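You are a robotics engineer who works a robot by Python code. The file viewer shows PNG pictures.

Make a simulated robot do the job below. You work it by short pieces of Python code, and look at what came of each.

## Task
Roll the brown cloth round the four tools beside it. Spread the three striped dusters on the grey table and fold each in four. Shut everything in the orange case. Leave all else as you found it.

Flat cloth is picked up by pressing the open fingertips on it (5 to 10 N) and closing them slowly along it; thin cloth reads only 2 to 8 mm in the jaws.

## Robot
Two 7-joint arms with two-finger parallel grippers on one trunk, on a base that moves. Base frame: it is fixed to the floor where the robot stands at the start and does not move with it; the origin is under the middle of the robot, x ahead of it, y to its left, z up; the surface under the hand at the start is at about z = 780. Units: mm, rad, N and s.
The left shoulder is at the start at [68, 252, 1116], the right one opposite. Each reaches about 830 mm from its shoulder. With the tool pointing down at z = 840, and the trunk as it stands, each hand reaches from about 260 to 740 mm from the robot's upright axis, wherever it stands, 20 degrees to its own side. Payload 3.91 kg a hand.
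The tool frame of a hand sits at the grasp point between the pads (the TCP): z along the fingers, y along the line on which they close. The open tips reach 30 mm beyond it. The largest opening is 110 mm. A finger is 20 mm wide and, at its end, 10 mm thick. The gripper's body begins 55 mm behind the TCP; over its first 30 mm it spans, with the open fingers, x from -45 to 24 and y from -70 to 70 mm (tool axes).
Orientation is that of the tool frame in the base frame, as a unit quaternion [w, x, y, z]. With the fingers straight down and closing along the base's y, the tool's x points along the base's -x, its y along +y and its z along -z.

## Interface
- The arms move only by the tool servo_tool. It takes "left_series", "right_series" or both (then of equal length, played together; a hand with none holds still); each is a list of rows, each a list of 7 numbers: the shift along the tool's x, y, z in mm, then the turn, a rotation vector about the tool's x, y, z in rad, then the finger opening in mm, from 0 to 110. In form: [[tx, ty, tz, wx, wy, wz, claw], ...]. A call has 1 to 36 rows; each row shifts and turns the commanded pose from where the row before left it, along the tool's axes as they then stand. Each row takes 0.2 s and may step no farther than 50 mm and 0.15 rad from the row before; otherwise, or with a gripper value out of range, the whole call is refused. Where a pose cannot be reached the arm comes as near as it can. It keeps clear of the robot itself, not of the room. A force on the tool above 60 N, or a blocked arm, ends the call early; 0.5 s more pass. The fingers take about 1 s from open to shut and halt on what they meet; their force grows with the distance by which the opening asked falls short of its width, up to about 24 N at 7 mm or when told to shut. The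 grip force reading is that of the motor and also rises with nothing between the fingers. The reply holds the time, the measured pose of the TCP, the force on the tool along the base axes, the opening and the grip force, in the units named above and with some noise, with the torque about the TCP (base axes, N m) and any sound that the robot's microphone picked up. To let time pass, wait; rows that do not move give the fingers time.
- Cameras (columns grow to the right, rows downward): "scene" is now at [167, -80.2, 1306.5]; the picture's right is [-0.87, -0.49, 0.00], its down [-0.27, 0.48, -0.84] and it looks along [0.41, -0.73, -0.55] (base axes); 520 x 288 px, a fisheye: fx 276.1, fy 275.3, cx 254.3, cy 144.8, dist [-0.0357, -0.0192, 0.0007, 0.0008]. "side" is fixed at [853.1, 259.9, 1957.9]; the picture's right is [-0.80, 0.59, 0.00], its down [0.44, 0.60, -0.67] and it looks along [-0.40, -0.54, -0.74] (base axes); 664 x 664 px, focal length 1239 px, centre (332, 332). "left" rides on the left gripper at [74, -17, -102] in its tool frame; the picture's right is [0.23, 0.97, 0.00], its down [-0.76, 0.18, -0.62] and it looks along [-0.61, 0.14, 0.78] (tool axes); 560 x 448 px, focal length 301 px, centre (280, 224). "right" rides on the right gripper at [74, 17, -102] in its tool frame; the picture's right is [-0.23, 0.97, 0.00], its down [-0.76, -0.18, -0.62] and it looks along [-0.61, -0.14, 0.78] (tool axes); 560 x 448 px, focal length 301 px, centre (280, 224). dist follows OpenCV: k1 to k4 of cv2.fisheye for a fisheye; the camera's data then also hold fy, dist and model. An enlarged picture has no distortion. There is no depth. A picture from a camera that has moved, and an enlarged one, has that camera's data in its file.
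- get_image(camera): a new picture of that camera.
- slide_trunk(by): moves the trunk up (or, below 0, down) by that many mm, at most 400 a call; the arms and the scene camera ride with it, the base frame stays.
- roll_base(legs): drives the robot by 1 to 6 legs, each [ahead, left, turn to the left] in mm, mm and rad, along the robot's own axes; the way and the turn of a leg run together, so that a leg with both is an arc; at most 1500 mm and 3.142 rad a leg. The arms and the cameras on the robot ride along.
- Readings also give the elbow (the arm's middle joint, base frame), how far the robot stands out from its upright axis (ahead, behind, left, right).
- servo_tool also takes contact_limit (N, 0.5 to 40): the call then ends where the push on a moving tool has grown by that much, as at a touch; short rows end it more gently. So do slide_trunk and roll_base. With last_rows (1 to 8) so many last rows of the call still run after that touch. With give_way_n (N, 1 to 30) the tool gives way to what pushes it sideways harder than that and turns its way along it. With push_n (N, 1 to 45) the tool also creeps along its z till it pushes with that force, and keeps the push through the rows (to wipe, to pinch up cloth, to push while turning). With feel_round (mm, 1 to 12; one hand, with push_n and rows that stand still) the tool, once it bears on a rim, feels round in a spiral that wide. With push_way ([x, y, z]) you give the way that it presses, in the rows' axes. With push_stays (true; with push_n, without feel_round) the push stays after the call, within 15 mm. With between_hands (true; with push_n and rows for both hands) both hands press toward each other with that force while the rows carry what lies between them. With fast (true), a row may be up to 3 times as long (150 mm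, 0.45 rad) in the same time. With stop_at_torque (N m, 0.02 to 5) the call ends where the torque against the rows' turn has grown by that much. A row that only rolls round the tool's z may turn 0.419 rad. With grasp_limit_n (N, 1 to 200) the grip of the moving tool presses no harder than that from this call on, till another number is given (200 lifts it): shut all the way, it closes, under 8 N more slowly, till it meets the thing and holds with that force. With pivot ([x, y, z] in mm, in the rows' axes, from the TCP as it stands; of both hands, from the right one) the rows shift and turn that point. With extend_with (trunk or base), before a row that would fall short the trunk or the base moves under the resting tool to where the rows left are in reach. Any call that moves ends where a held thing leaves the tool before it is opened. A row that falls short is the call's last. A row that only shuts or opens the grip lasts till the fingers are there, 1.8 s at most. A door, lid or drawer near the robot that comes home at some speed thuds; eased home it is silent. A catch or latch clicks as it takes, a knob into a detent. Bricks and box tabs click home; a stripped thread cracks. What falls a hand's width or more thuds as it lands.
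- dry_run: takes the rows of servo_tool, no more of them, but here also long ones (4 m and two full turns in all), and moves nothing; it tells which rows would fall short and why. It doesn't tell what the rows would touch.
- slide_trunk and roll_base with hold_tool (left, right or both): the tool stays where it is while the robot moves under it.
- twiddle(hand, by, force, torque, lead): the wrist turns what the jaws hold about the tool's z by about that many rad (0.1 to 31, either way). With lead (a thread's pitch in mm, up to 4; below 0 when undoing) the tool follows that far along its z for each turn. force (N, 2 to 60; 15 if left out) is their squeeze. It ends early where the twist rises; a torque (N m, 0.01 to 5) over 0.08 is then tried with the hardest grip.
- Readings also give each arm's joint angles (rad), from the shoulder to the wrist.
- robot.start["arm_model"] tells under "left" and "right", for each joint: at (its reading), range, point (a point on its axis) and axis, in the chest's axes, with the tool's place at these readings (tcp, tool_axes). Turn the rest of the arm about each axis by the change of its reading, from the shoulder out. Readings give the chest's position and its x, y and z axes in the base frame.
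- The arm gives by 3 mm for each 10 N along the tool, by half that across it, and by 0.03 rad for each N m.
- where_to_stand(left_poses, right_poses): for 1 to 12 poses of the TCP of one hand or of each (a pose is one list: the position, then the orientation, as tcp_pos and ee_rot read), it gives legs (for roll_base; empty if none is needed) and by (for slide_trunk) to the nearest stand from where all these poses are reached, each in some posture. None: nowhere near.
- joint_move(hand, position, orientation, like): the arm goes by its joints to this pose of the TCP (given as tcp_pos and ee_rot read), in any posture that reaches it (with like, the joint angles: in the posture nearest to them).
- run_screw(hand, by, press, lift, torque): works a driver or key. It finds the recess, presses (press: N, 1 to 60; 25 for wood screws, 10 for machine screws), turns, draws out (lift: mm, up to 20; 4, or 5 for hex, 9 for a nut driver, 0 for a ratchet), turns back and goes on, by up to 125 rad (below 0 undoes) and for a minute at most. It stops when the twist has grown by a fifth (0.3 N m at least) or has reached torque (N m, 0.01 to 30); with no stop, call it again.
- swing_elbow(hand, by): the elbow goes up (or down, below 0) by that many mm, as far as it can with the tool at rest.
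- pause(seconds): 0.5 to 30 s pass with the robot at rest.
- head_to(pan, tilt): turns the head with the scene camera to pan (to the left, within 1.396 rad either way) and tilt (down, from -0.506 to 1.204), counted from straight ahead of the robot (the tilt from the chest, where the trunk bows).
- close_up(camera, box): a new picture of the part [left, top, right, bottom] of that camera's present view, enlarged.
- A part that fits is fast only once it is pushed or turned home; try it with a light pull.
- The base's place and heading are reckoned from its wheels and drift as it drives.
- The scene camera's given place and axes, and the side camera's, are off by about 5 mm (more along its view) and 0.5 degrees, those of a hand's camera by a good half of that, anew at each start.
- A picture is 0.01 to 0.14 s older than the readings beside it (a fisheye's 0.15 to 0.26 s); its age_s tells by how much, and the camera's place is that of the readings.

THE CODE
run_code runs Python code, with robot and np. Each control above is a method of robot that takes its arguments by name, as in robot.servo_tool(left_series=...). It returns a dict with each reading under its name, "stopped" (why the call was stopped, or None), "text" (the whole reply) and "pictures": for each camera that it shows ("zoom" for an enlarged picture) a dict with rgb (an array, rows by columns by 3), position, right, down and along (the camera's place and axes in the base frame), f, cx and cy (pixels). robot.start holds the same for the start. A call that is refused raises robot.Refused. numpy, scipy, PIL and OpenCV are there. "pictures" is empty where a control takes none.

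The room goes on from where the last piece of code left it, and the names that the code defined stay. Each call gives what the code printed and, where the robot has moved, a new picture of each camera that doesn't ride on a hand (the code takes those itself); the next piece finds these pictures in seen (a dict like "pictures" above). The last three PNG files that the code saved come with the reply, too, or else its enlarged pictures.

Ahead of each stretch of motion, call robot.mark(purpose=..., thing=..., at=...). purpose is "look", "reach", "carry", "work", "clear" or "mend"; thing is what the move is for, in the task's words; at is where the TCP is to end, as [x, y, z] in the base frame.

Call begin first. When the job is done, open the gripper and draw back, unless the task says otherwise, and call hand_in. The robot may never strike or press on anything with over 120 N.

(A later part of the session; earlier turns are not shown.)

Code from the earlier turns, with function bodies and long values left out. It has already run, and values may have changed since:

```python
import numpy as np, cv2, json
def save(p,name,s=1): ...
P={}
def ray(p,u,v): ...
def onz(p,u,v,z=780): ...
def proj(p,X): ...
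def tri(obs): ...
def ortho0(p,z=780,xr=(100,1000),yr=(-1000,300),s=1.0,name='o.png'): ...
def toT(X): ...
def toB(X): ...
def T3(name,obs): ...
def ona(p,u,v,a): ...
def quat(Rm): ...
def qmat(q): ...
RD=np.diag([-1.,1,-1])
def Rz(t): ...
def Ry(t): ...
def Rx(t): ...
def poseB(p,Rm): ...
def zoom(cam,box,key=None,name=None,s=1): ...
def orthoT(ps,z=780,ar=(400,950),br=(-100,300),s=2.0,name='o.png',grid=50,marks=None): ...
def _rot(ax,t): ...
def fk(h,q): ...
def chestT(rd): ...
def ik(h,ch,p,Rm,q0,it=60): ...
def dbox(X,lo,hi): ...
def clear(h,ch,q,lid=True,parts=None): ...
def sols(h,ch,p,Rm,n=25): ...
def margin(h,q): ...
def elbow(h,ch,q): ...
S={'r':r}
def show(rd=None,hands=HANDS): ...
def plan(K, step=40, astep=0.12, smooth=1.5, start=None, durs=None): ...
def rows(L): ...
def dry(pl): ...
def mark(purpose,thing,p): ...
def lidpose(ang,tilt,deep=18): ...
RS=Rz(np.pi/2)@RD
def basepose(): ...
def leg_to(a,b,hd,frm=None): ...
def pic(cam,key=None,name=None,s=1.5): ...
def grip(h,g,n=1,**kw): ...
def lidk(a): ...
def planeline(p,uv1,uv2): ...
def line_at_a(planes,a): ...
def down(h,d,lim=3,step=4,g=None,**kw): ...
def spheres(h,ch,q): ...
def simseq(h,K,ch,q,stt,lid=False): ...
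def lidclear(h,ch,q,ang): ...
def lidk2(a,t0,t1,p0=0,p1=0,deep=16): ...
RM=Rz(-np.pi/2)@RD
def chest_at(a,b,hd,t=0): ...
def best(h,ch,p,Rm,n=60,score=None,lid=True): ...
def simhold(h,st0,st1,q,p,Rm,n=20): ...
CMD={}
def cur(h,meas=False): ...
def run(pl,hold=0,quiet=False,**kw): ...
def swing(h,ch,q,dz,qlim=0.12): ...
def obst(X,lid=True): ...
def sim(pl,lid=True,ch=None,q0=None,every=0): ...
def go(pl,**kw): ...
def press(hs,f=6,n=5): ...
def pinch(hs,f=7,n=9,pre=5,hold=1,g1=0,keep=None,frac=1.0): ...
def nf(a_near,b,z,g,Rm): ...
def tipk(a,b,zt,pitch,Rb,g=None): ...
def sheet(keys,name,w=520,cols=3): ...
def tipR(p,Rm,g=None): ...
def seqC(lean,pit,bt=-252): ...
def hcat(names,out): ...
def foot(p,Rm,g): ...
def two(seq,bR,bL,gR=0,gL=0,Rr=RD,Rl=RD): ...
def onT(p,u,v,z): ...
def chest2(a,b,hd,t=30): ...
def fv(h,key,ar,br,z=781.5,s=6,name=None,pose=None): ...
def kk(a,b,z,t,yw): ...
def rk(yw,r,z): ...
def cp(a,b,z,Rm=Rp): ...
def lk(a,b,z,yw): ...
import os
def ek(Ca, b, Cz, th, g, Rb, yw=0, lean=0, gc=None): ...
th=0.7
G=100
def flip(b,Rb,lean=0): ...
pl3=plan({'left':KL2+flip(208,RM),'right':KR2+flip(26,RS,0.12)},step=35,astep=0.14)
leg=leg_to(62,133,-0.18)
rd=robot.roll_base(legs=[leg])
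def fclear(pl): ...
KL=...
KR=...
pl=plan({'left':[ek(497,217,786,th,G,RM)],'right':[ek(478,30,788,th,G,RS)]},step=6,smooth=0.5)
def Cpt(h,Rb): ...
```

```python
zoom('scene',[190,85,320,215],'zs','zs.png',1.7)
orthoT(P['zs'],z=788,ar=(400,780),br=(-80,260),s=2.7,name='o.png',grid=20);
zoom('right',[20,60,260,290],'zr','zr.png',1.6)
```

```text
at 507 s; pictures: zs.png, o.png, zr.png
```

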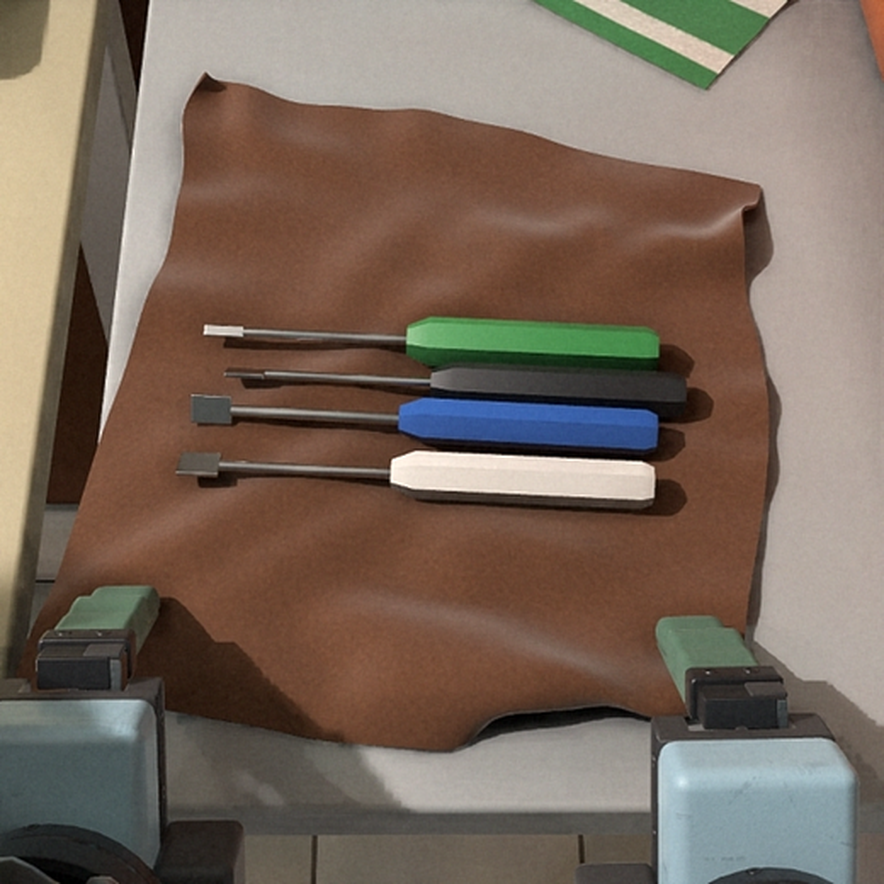

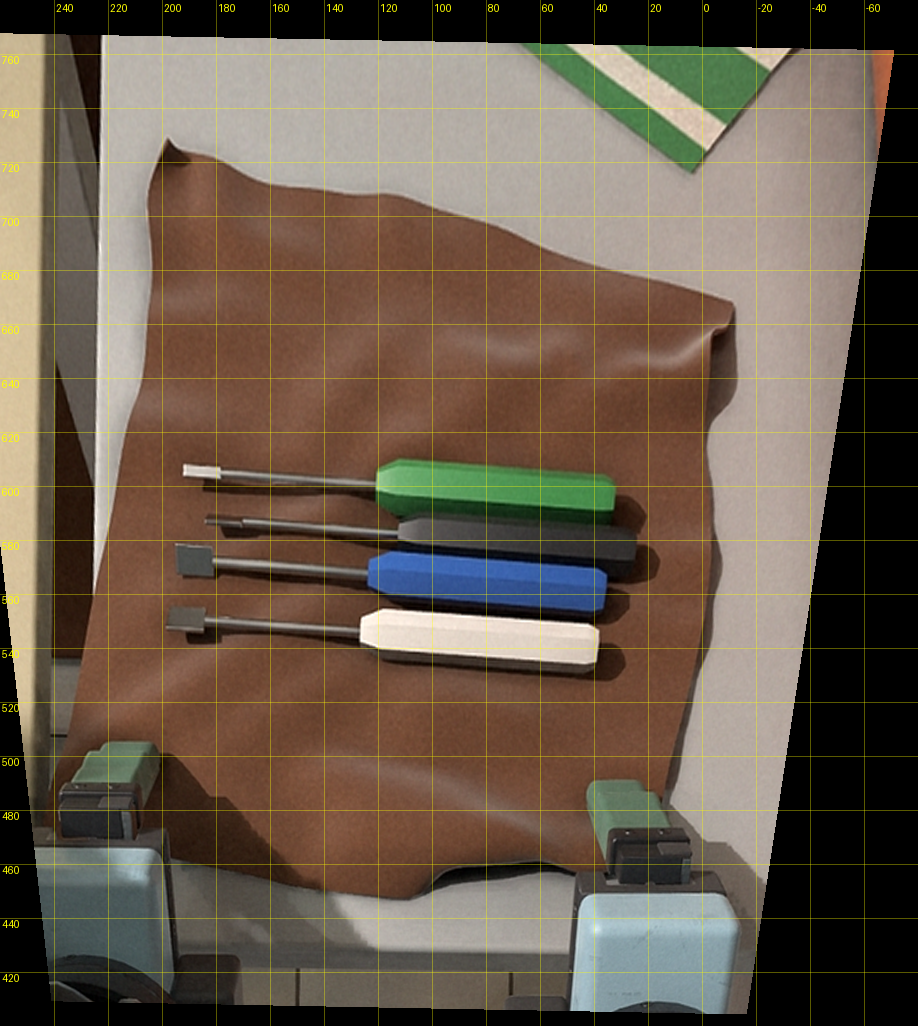

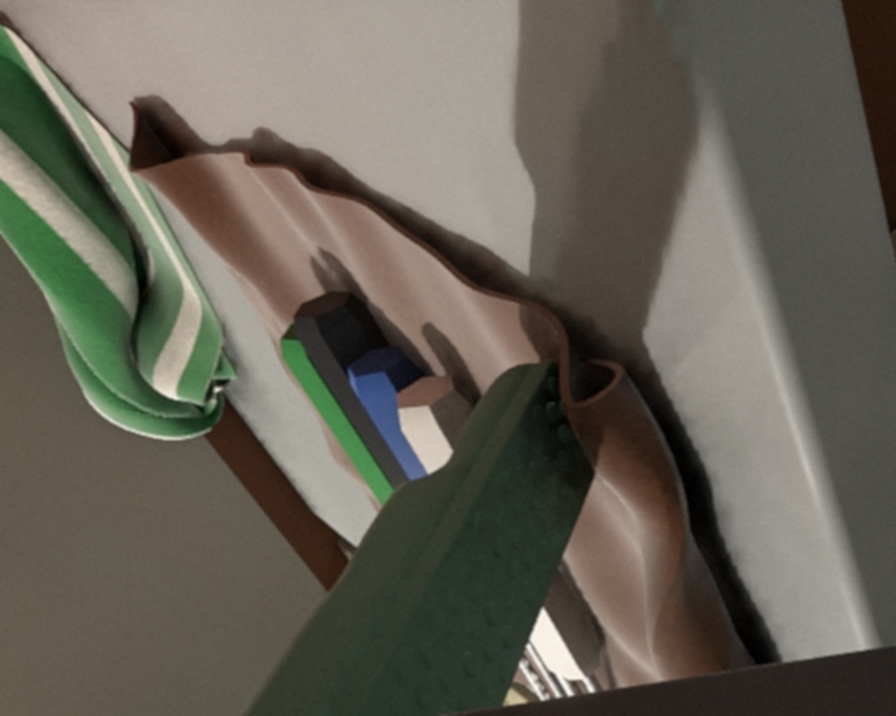

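```python
pL=cur('left')[0];pR=cur('right')[0]
mark('work','brown cloth',pR+[-48,-4,-1])
pl=plan({'left':[(pL+[0,0,-0.8],None,G),(pL+[-62,-5,-0.8],None,G)],'right':[(pR+[0,0,-0.9],None,G),(pR+[-46,-4,-0.9],None,G)]},step=[3,8],smooth=1.5)
go(pl,hold=1)
print(Cpt('left',RM),Cpt('right',RS))
pic('left','l','l.png',1.5);pic('right','r','r.png',1.5)
zoom('scene',[190,95,320,225],'zs')
orthoT(P['zs'],z=788,ar=(380,720),br=(-80,260),s=2.7,name='o.png',grid=20);
```

```text
sim left worst (9, 'cream', 'body', 0) arm (86, 'cream', 'fore', 10) ok True q [1.57, 0.4, -2.22, 2.37, 0.19, -1.9, 0.77]
 sim right worst (53, 'table', 'body', 0) arm (81, 'lid', 'elbow', 0) ok True q [1.79, 0.19, -2.32, 2.26, 0.27, -1.59, 0.68]
dry 10 rows: every row is in reach
t 509.1 stopped: None | base [ 61.8 137.1] -0.178 chest z 1155.9
  left p [378.2 211.5 769.7] z [0.65, 0.0, -0.76] x [0.0, 1.0, 0.0] F [1.7 1.  3.2] op 100.3 gf 1.2 el [458.4 429.8 993. ] q [1.57, 0.4, -2.21, 2.37, 0.19, -1.9, 0.77]
  right p [375.3  26.2 769.5] z [0.64, 0.0, -0.76] x [0.0, -1.0, -0.0] F [0.4 0.3 2.1] op 98.9 gf 1.4 el [ 379.9 -220.4 1051.1] q [1.79, 0.2, -2.31, 2.26, 0.26, -1.59, 0.67]
   * left joints allow a turn about the tool's z of [4.189, -3.665]
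   * right joints allow a turn about the tool's z of [4.014, -4.014]
   * stops so far 1
[435.7 211.3 779.7] [432.4  26.2 778.5]
at 510 s; pictures: scene, side, l.png, r.png, o.png
```

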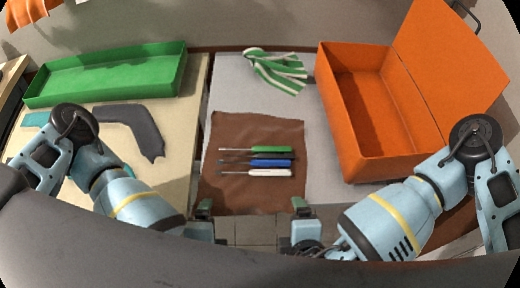

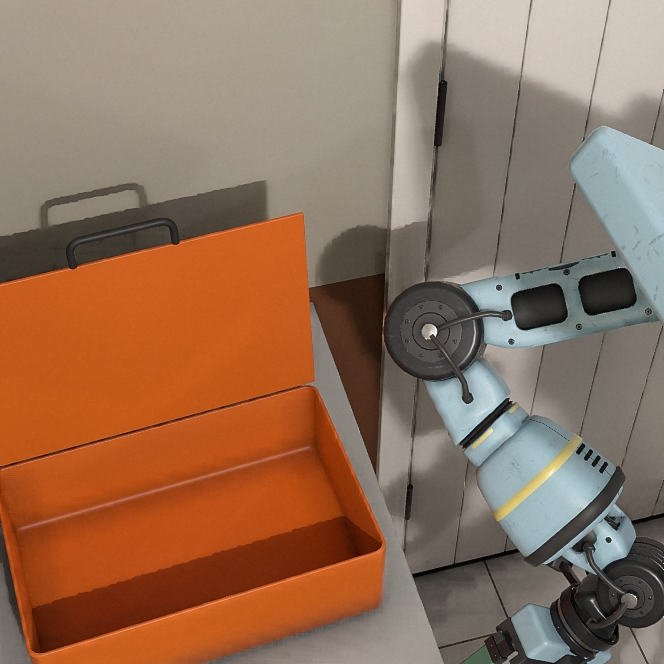

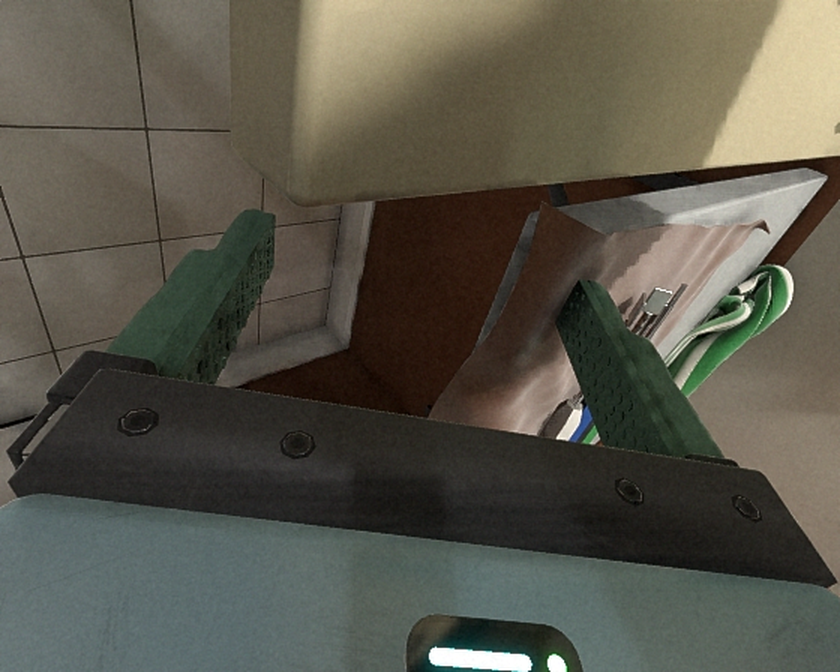

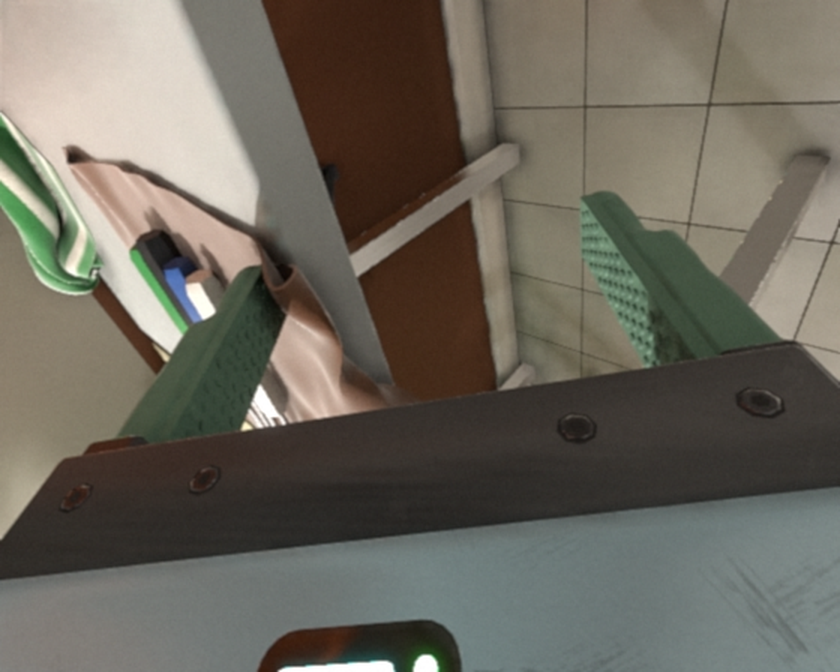

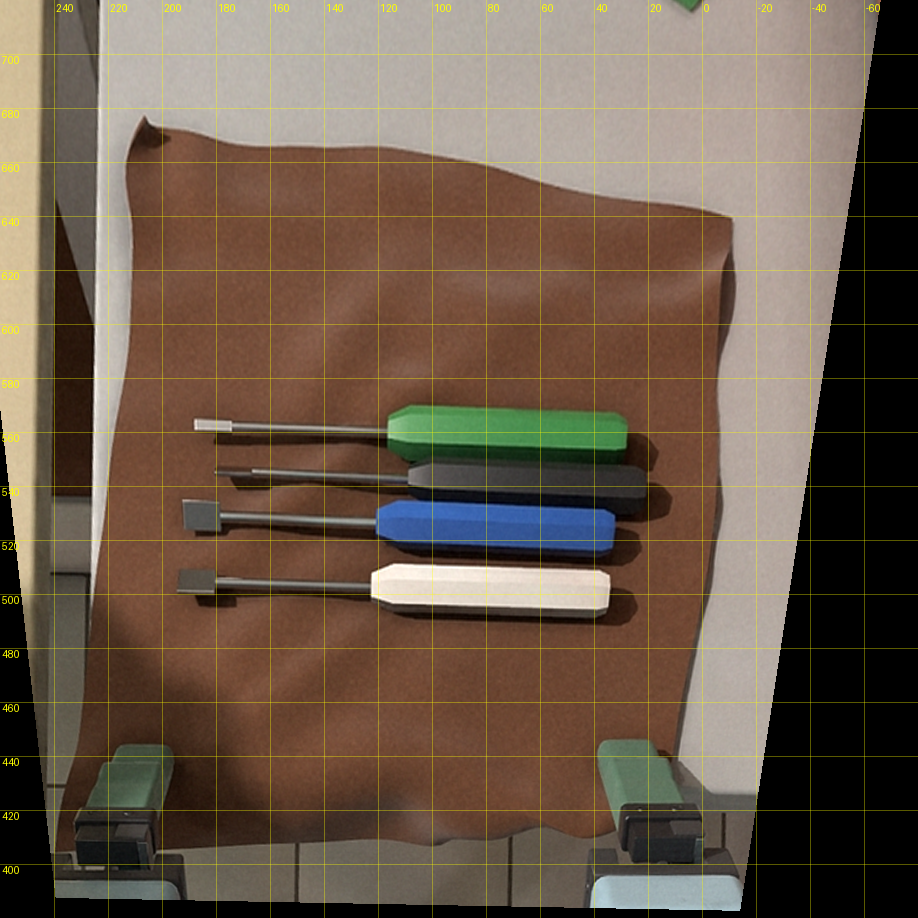

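```python
mark('work','brown cloth',ek(419,26,781,th,0,RS)[0])
KL=[ek(434,211,779.5,th,40,RM),ek(424,211,780.5,th,18,RM),ek(421,211,781.5,th,0,RM)]
KR=[ek(431,26,778.5,th,40,RS),ek(422,26,779.5,th,18,RS),ek(419,26,780.5,th,0,RS)]
pl=plan({'left':KL,'right':KR},step=[8,5,4],smooth=1)
go(pl,hold=2)
pic('left','l','l.png',1.5);pic('right','r','r.png',1.5)
zoom('scene',[190,105,320,235],'zs','zs.png',1.7)
```

```text
sim left worst (26, 'cream', 'body', 0) arm (86, 'cream', 'fore', 0) ok True q [1.66, 0.45, -2.14, 2.43, 0.29, -1.88, 0.72]
 sim right worst (76, 'lid', 'elbow', 9) arm (76, 'lid', 'elbow', 9) ok True q [1.88, 0.23, -2.23, 2.29, 0.36, -1.55, 0.62]
dry 9 rows: every row is in reach
t 511.8 stopped: None | base [ 61.8 137.1] -0.178 chest z 1156.3
  left p [402.1 211.5 804.9] z [0.64, -0.0, -0.77] x [0.0, 1.0, -0.0] F [1.  1.2 0.1] op 0.0 gf 18.6 el [ 468.1  446.3 1022.8] q [1.66, 0.46, -2.13, 2.43, 0.28, -1.88, 0.71]
  right p [398.7  26.3 803.1] z [0.64, 0.0, -0.77] x [0.0, -1.0, 0.0] F [-1.7  0.3  1. ] op 2.5 gf 23.9 el [ 384.7 -229.3 1083.1] q [1.88, 0.22, -2.24, 2.29, 0.36, -1.55, 0.62]
   * left_mean force [1.28, 0.81, 0.25]
   * right_mean force [-1.3, 0.74, 0.92]
   * left joints allow a turn about the tool's z of [4.363, -3.84]
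   * right joints allow a turn about the tool's z of [4.189, -4.189]
   * stops so far 1
at 512 s; pictures: scene, side, l.png, r.png, zs.png
```

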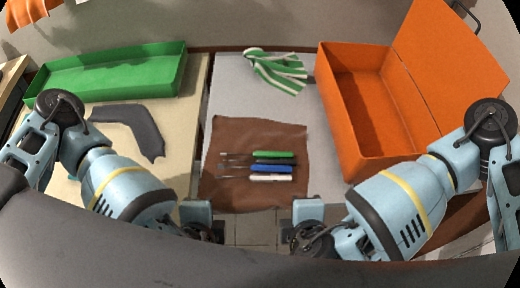

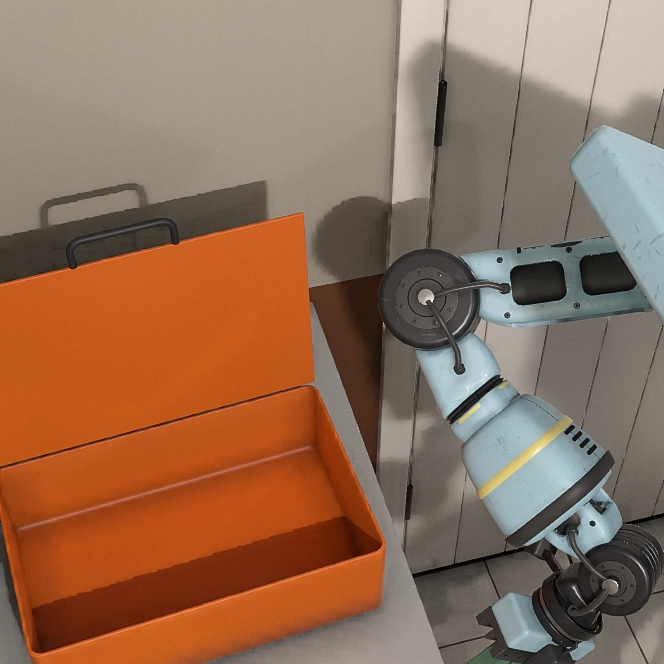

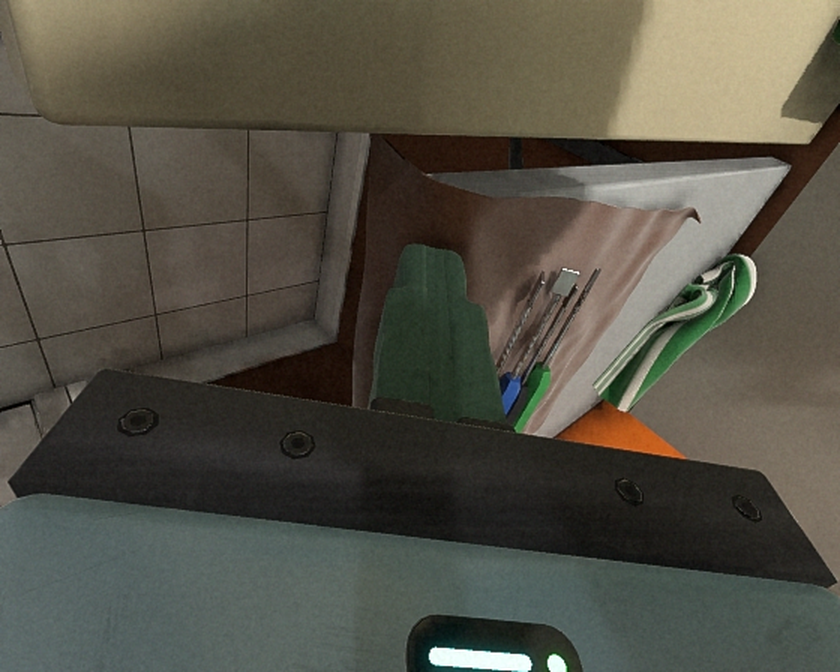

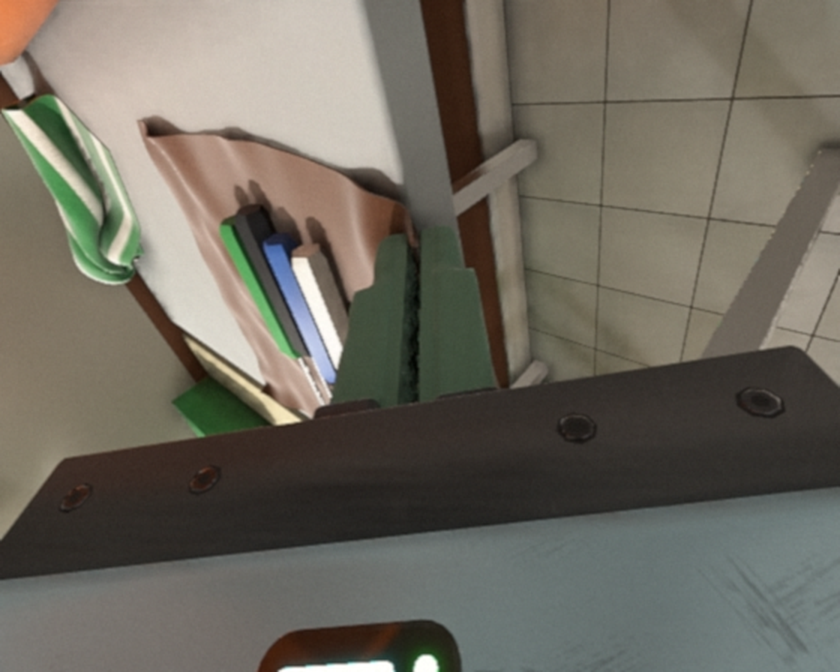

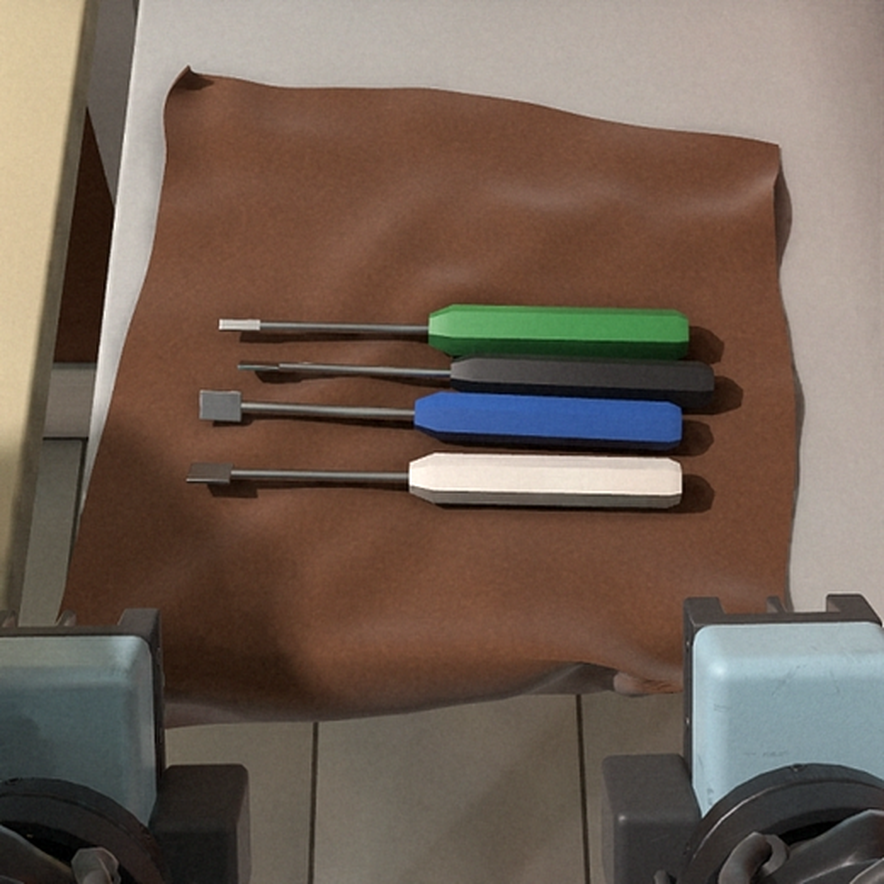

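```python
zoom('left',[190,60,400,280],'zl','zl.png',1.6)
zoom('right',[220,100,360,212],'zr','zr.png',1.6)
zoom('scene',[180,180,250,235],'zs2','zs2.png',1.7)
```

```text
at 512 s; pictures: zl.png, zr.png, zs2.png
```

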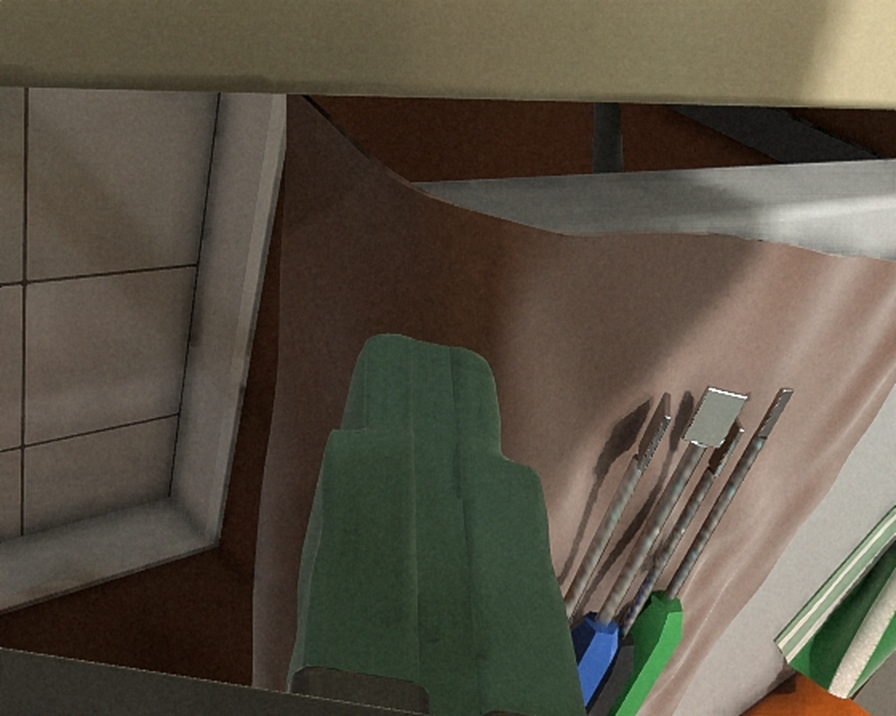

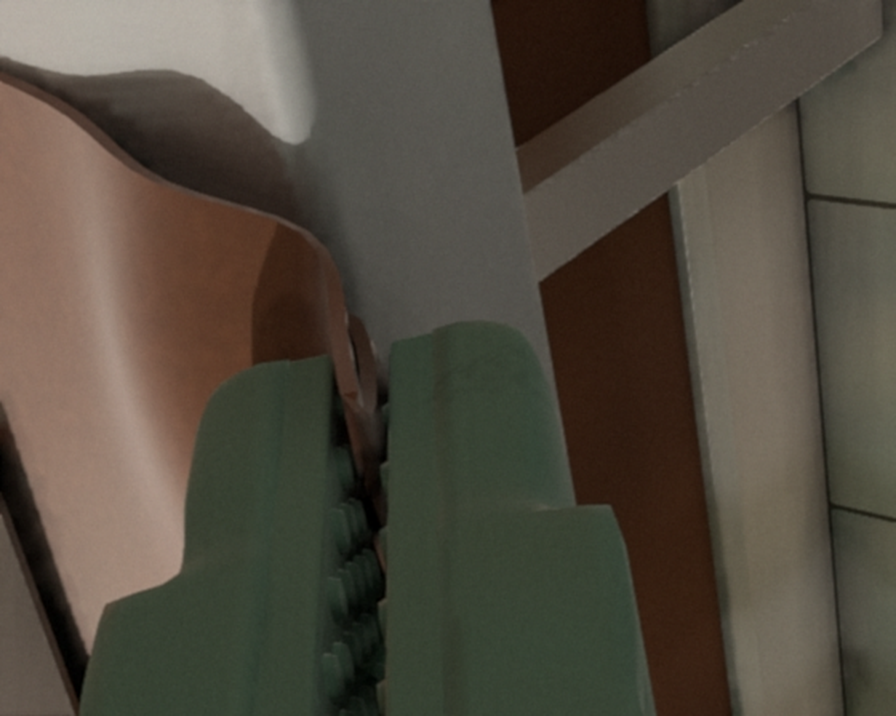

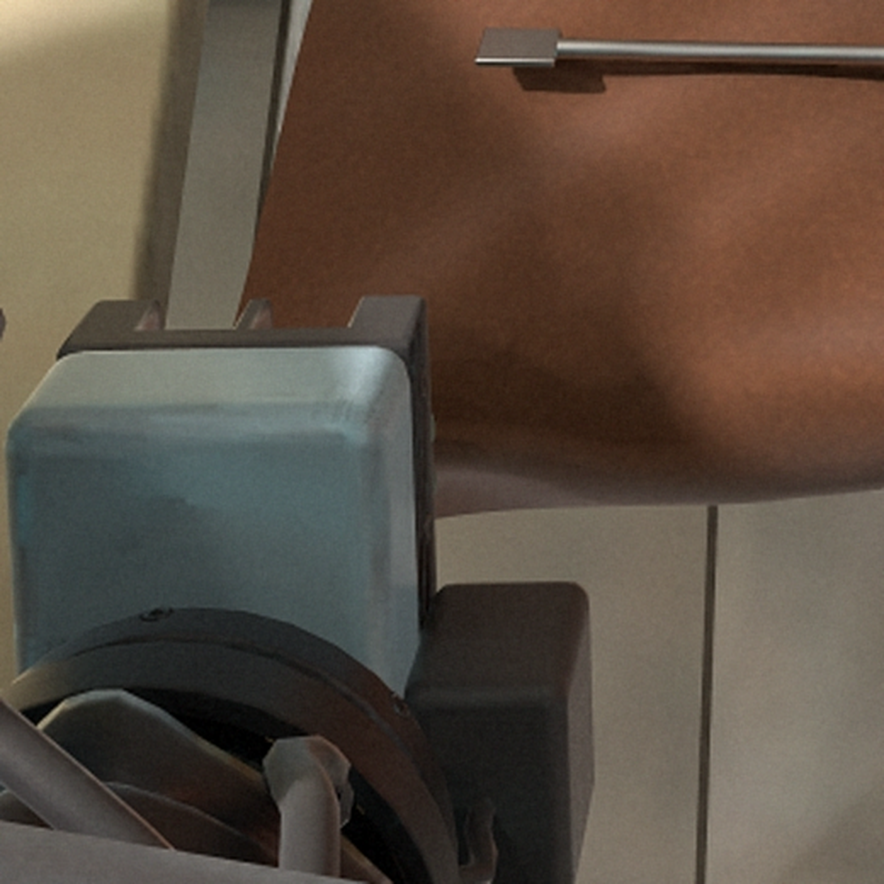

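```python
s_=P['zs2'];l_=P['zl']
E=np.array([(287,100),(280,260),(275,400),(262,500),(254,600),(255,680)],float)
for su in [(440,517),(560,508),(700,505)]:
    best_=None
    for t in np.linspace(0,5,101):
        u=np.interp(t,range(6),E[:,0]);v=np.interp(t,range(6),E[:,1])
        X,res=tri([(s_,su[0]/1.7,su[1]/1.7),(l_,u/1.6,v/1.6)])
        if best_ is None or res[0]<best_[0]:best_=(res[0],toT(X),u,v)
    print(best_)
def onB(p,u,v,b):
    o=toT(np.array(p['position']));d=toT(np.array(p['position'])+ray(p,u,v))-o;return (o+d*(b-o[1])/d[1]).round(1)
for u,v in E: print([onB(l_,u/1.6,v/1.6,b) for b in (240,211,190)])
```

```text
(np.float64(0.0), array([422.1, 199.9, 749.6]), np.float64(277.0), np.float64(344.0))
(np.float64(0.1), array([422.8, 178.9, 751.5]), np.float64(269.15), np.float64(445.0))
(np.float64(0.0), array([421.1, 154.1, 756.5]), np.float64(257.2), np.float64(560.0))
[array([420.8, 240. , 743.6]), array([483.1, 211. , 662.2]), array([528.2, 190. , 603.3])]
[array([386.6, 240. , 791.4]), array([427.2, 211. , 740.3]), array([456.5, 190. , 703.4])]
[array([369.9, 240. , 814.8]), array([399.9, 211. , 778.7]), array([421.6, 190. , 752.5])]
[array([361. , 240. , 826.2]), array([385.3, 211. , 797.2]), array([402.9, 190. , 776.3])]
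[array([354.4, 240. , 835. ]), array([374.6, 211. , 811.7]), array([389.1, 190. , 794.8])]
[array([350.6, 240. , 841. ]), array([368.3, 211. , 821.5]), array([381.1, 190. , 807.3])]
at 512 s; pictures: none, as the robot has not moved
```

```python
mark('mend','brown cloth',ek(451,211,779,th,60,RM)[0])
pl=plan({'left':[ek(426,211,785,th,25,RM),ek(437,211,785,th,60,RM)]},step=[8,8],durs=[1.5,2],smooth=0.5)
go(pl,hold=1)
pl=plan({'left':[ek(437,211,778.9,th,60,RM),ek(451,211,778.9,th,60,RM)]},step=[3,5],smooth=0.5)
go(pl,hold=1)
print(Cpt('left',RM))
pic('left','l','l.png',1.5)
zoom('scene',[180,150,280,235],'zs2','zs2.png',1.7)
```

```text
sim left worst (28, 'cream', 'body', 4) arm (106, 'cream', 'fore', 4) ok True q [1.62, 0.44, -2.16, 2.4, 0.24, -1.88, 0.73]
dry 4 rows: every row is in reach
t 513.3 stopped: None | base [ 61.8 137.1] -0.178 chest z 1156.4
  left p [394.1 210.6 788.5] z [0.65, 0.0, -0.76] x [0.0, 1.0, 0.0] F [0.7 1.2 0.1] op 59.6 gf 0.0 el [ 466.   436.9 1012.7] q [1.63, 0.43, -2.17, 2.4, 0.25, -1.88, 0.74]
   * left joints allow a turn about the tool's z of [4.189, -3.84]
   * stops so far 1
 sim left worst (20, 'cream', 'body', 6) arm (102, 'cream', 'fore', 3) ok True q [1.65, 0.45, -2.17, 2.36, 0.25, -1.82, 0.72]
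dry 6 rows: every row is in reach
t 514.9 stopped: None | base [ 61.8 137.1] -0.178 chest z 1156.4
  left p [409.  211.5 783.2] z [0.65, 0.01, -0.76] x [-0.01, 1.0, 0.01] F [0.5 0.9 3.3] op 59.8 gf 0.6 el [ 465.7  444.2 1017. ] q [1.64, 0.45, -2.17, 2.36, 0.25, -1.83, 0.72]
   * left joints allow a turn about the tool's z of [4.189, -3.84]
   * stops so far 1
[451.3 211.9 779.7]
at 515 s; pictures: scene, side, l.png, zs2.png
```

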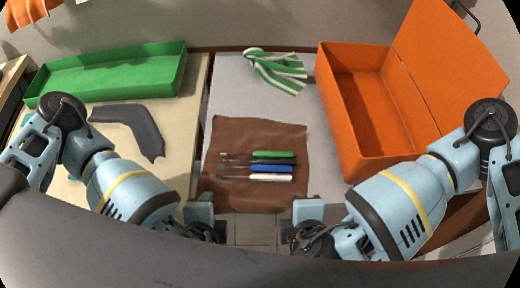

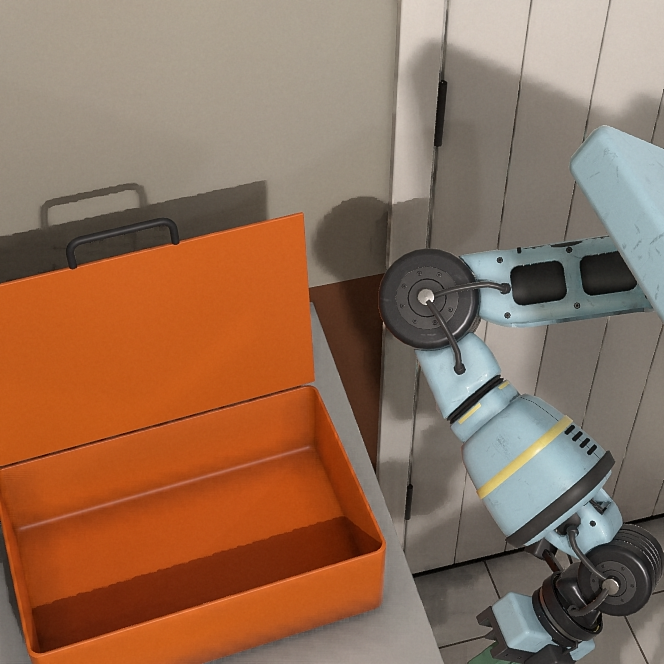

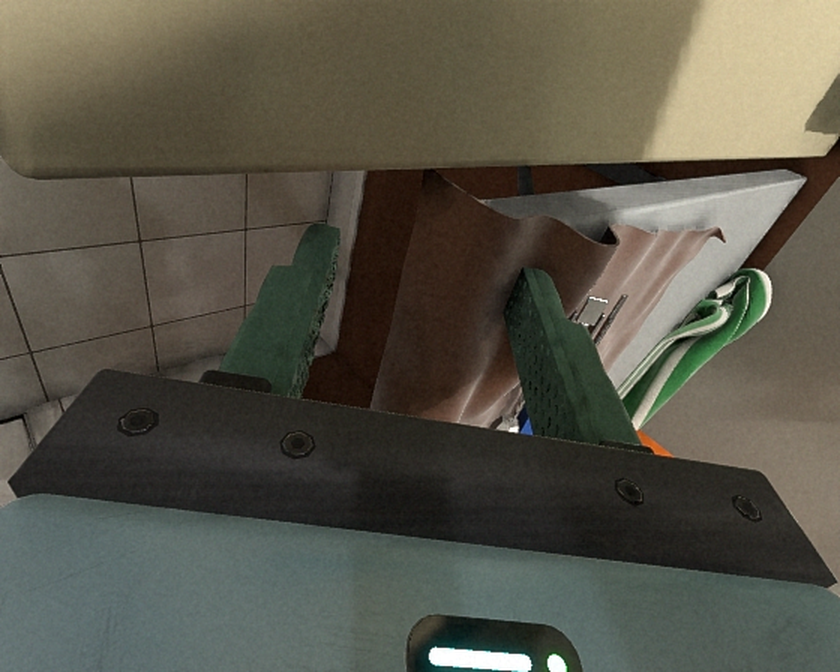

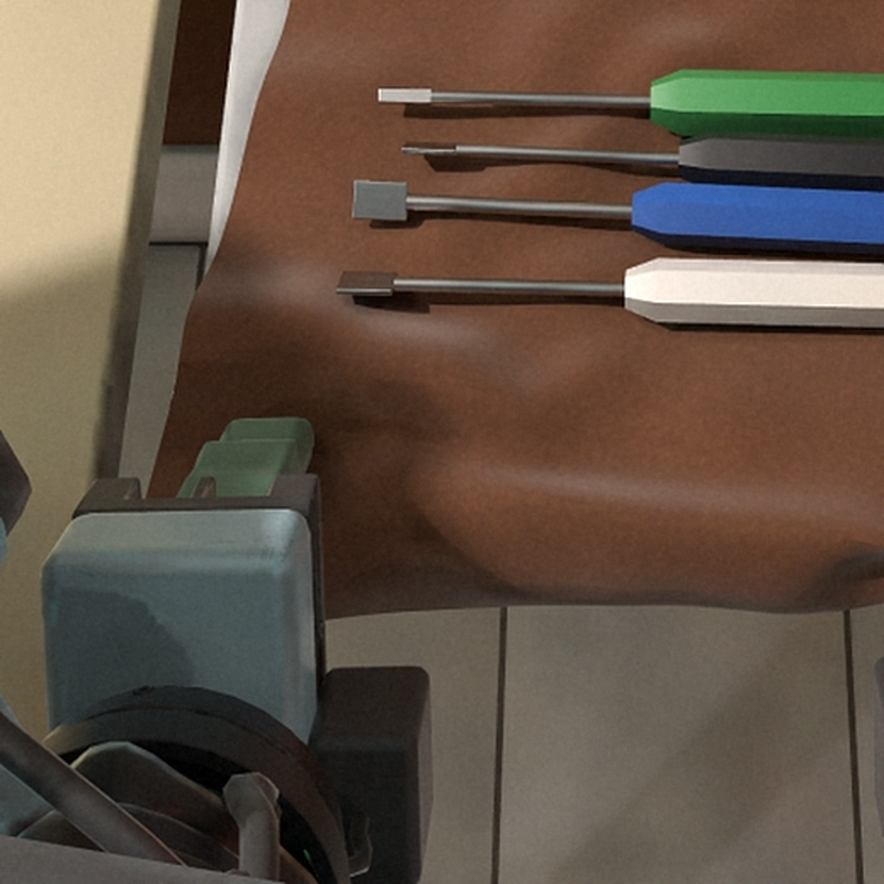

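```python
s_=P['zs2'];l_=P['l']
def edgetri(s_,pts,ss,l_,E,ls):
    E=np.array(E,float);n=len(E)
    for su in pts:
        best_=None
        for t in np.linspace(0,n-1,121):
            u=np.interp(t,range(n),E[:,0]);v=np.interp(t,range(n),E[:,1])
            X,res=tri([(s_,su[0]/ss,su[1]/ss),(l_,u/ls,v/ls)])
            if best_ is None or res[0]<best_[0]:best_=(res[0],toT(X).round(1),round(u),round(v))
        print(best_)
edgetri(s_,[(332,617),(420,610),(520,605)],1.7,l_,[(425,175),(412,225),(400,275),(385,345),(372,408)],1.5)
```

```text
(np.float64(0.1), array([418.9, 193. , 761.5]), 390, 319)
(np.float64(0.1), array([420.8, 172. , 760.1]), 382, 360)
(np.float64(0.1), array([421.3, 147.7, 760.7]), 373, 404)
at 515 s; pictures: none, as the robot has not moved
```

```python
mark('mend','brown cloth',ek(460,211,779,th,60,RM)[0])
pl=plan({'left':[ek(460,211,778.9,th,60,RM)]},step=4,smooth=0.5)
go(pl,hold=1)
print(Cpt('left',RM))
pic('left','l','l.png',1.5)
zoom('scene',[180,150,280,235],'zs2','zs2.png',1.7)
```

```text
sim left worst (20, 'cream', 'body', 0) arm (104, 'cream', 'fore', 0) ok True q [1.66, 0.47, -2.16, 2.35, 0.26, -1.79, 0.7]
dry 3 rows: every row is in reach
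t 515.9 stopped: None | base [ 61.8 137.1] -0.178 chest z 1156.4
  left p [417.6 211.2 783.2] z [0.65, 0.01, -0.76] x [-0.01, 1.0, 0.0] F [-0.2  1.6  3.3] op 59.8 gf 0.7 el [ 467.3  448.2 1021.9] q [1.66, 0.46, -2.16, 2.35, 0.26, -1.8, 0.7]
   * left joints allow a turn about the tool's z of [4.189, -3.84]
   * stops so far 1
[459.9 211.4 779.7]
at 516 s; pictures: scene, side, l.png, zs2.png
```

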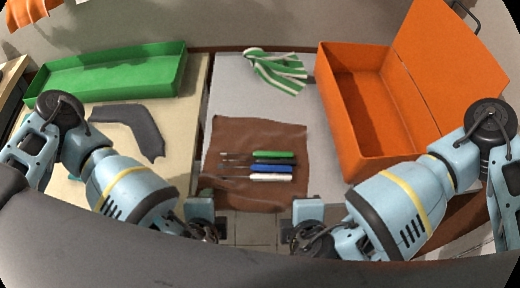

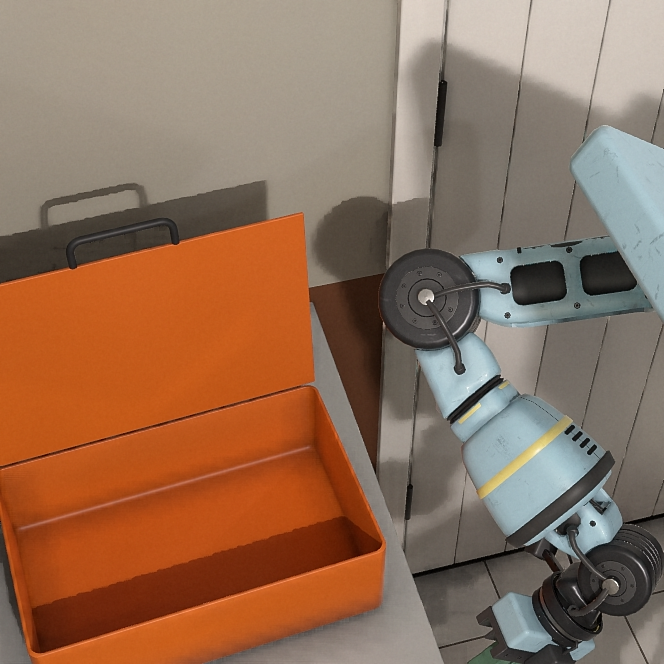

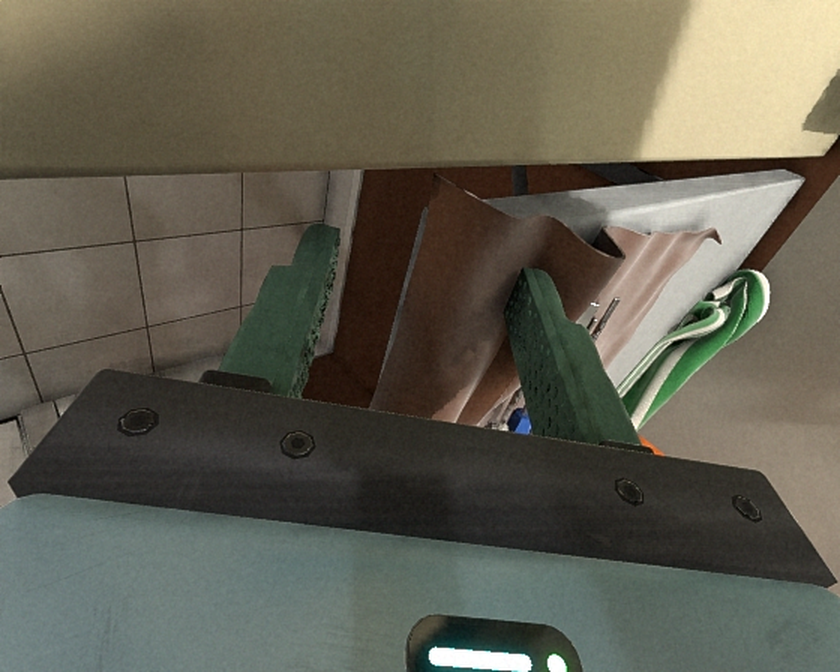

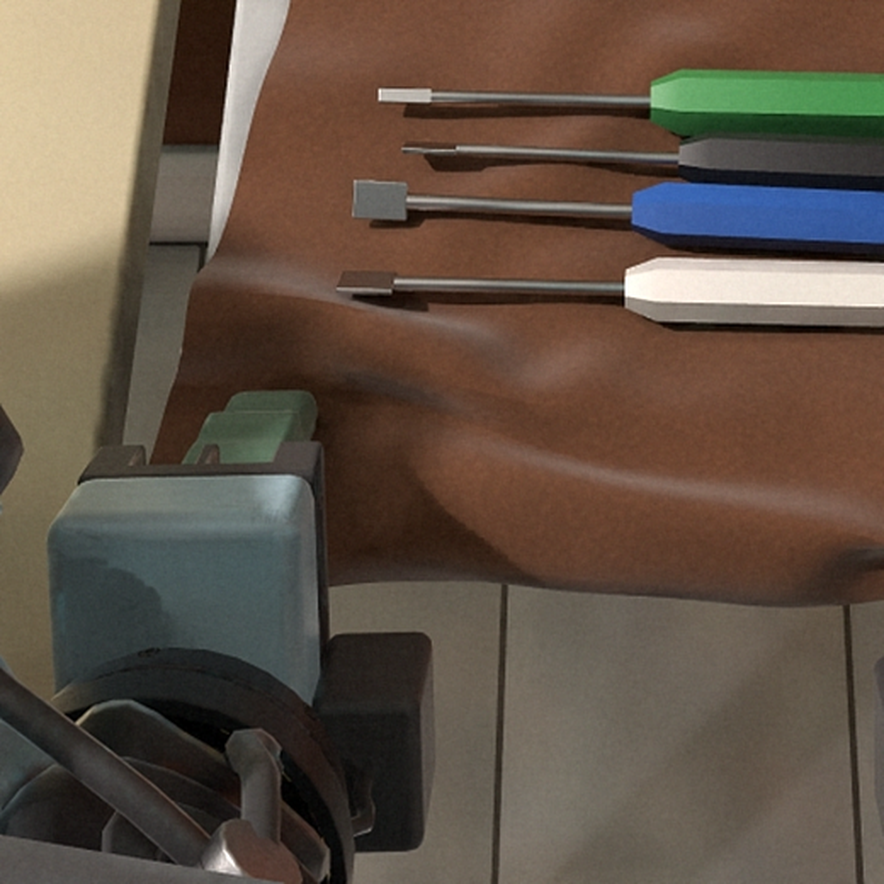

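```python
zoom('left',[220,100,380,280],'zl','zl.png',1.7)
edgetri(P['zs2'],[(332,584),(420,582),(520,586)],1.7,P['l'],[(435,178),(428,215),(415,270),(400,330),(380,405)],1.5)
for u,v in [(427,207),(402,285),(372,405)]: print([onT(P['l'],u/1.5,v/1.5,z) for z in (760,755,750)])
for z in (780,775,770,760):print(onT(P['zs2'],332/1.7,584/1.7,z))
```

```text
(np.float64(0.1), array([424.2, 192.4, 770.2]), 398, 338)
(np.float64(0.0), array([424.2, 171.2, 770.2]), 386, 382)
(np.float64(2.9), array([428. , 148.8, 763.3]), 380, 405)
[array([433. , 232.9, 760. ]), array([438.3, 230.1, 755. ]), array([443.6, 227.2, 750. ])]
[array([430.6, 205.3, 760. ]), array([435.8, 200.9, 755. ]), array([440.9, 196.6, 750. ])]
[array([430.4, 145.9, 760. ]), array([435.5, 138.2, 755. ]), array([440.7, 130.5, 750. ])]
[420.8 190.9 780. ]
[422.5 191.6 775. ]
[424.2 192.3 770. ]
[427.7 193.8 760. ]
at 516 s; pictures: zl.png
```

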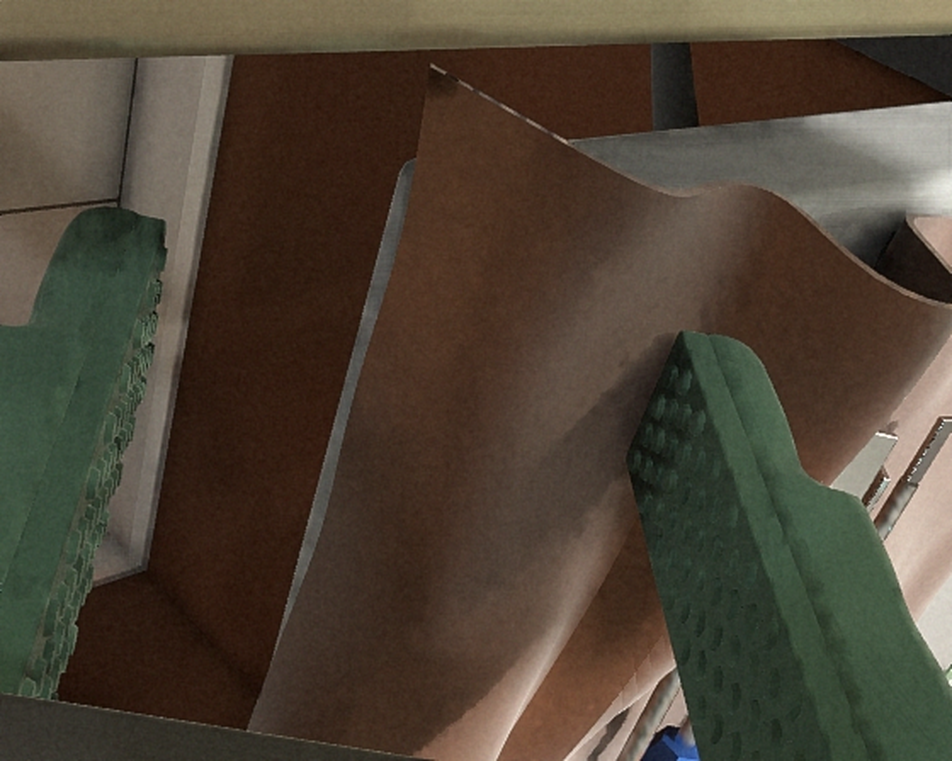

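```python
mark('mend','brown cloth',ek(434,211,779,th,36,RM)[0])
pl=plan({'left':[ek(460,211,790,th,58,RM),ek(442,211,792,th,40,RM),ek(439,211,786,th,36,RM),ek(439,211,779,th,36,RM),ek(434,211,779,th,36,RM)]},step=[6,8,5,4,3],smooth=0.5)
go(pl,hold=1)
print(Cpt('left',RM))
zoom('left',[200,100,380,280],'zl','zl.png',1.7)
zoom('scene',[180,150,280,235],'zs2','zs2.png',1.7)
```

```text
sim left worst (20, 'cream', 'body', 0) arm (105, 'cream', 'wrist', 0) ok True q [1.64, 0.45, -2.16, 2.39, 0.26, -1.86, 0.73]
dry 9 rows: every row is in reach
t 518.0 stopped: None | base [ 61.8 137.1] -0.178 chest z 1156.5
  left p [402.5 211.2 791.5] z [0.65, 0.0, -0.76] x [-0.01, 1.0, -0.0] F [1.9 1.2 4.1] op 34.5 gf 1.3 el [ 466.2  442.4 1018.1] q [1.64, 0.44, -2.16, 2.39, 0.26, -1.86, 0.73]
   * left joints allow a turn about the tool's z of [4.189, -3.84]
   * stops so far 1
[435.1 211.3 779.8]
at 519 s; pictures: scene, side, zl.png, zs2.png
```

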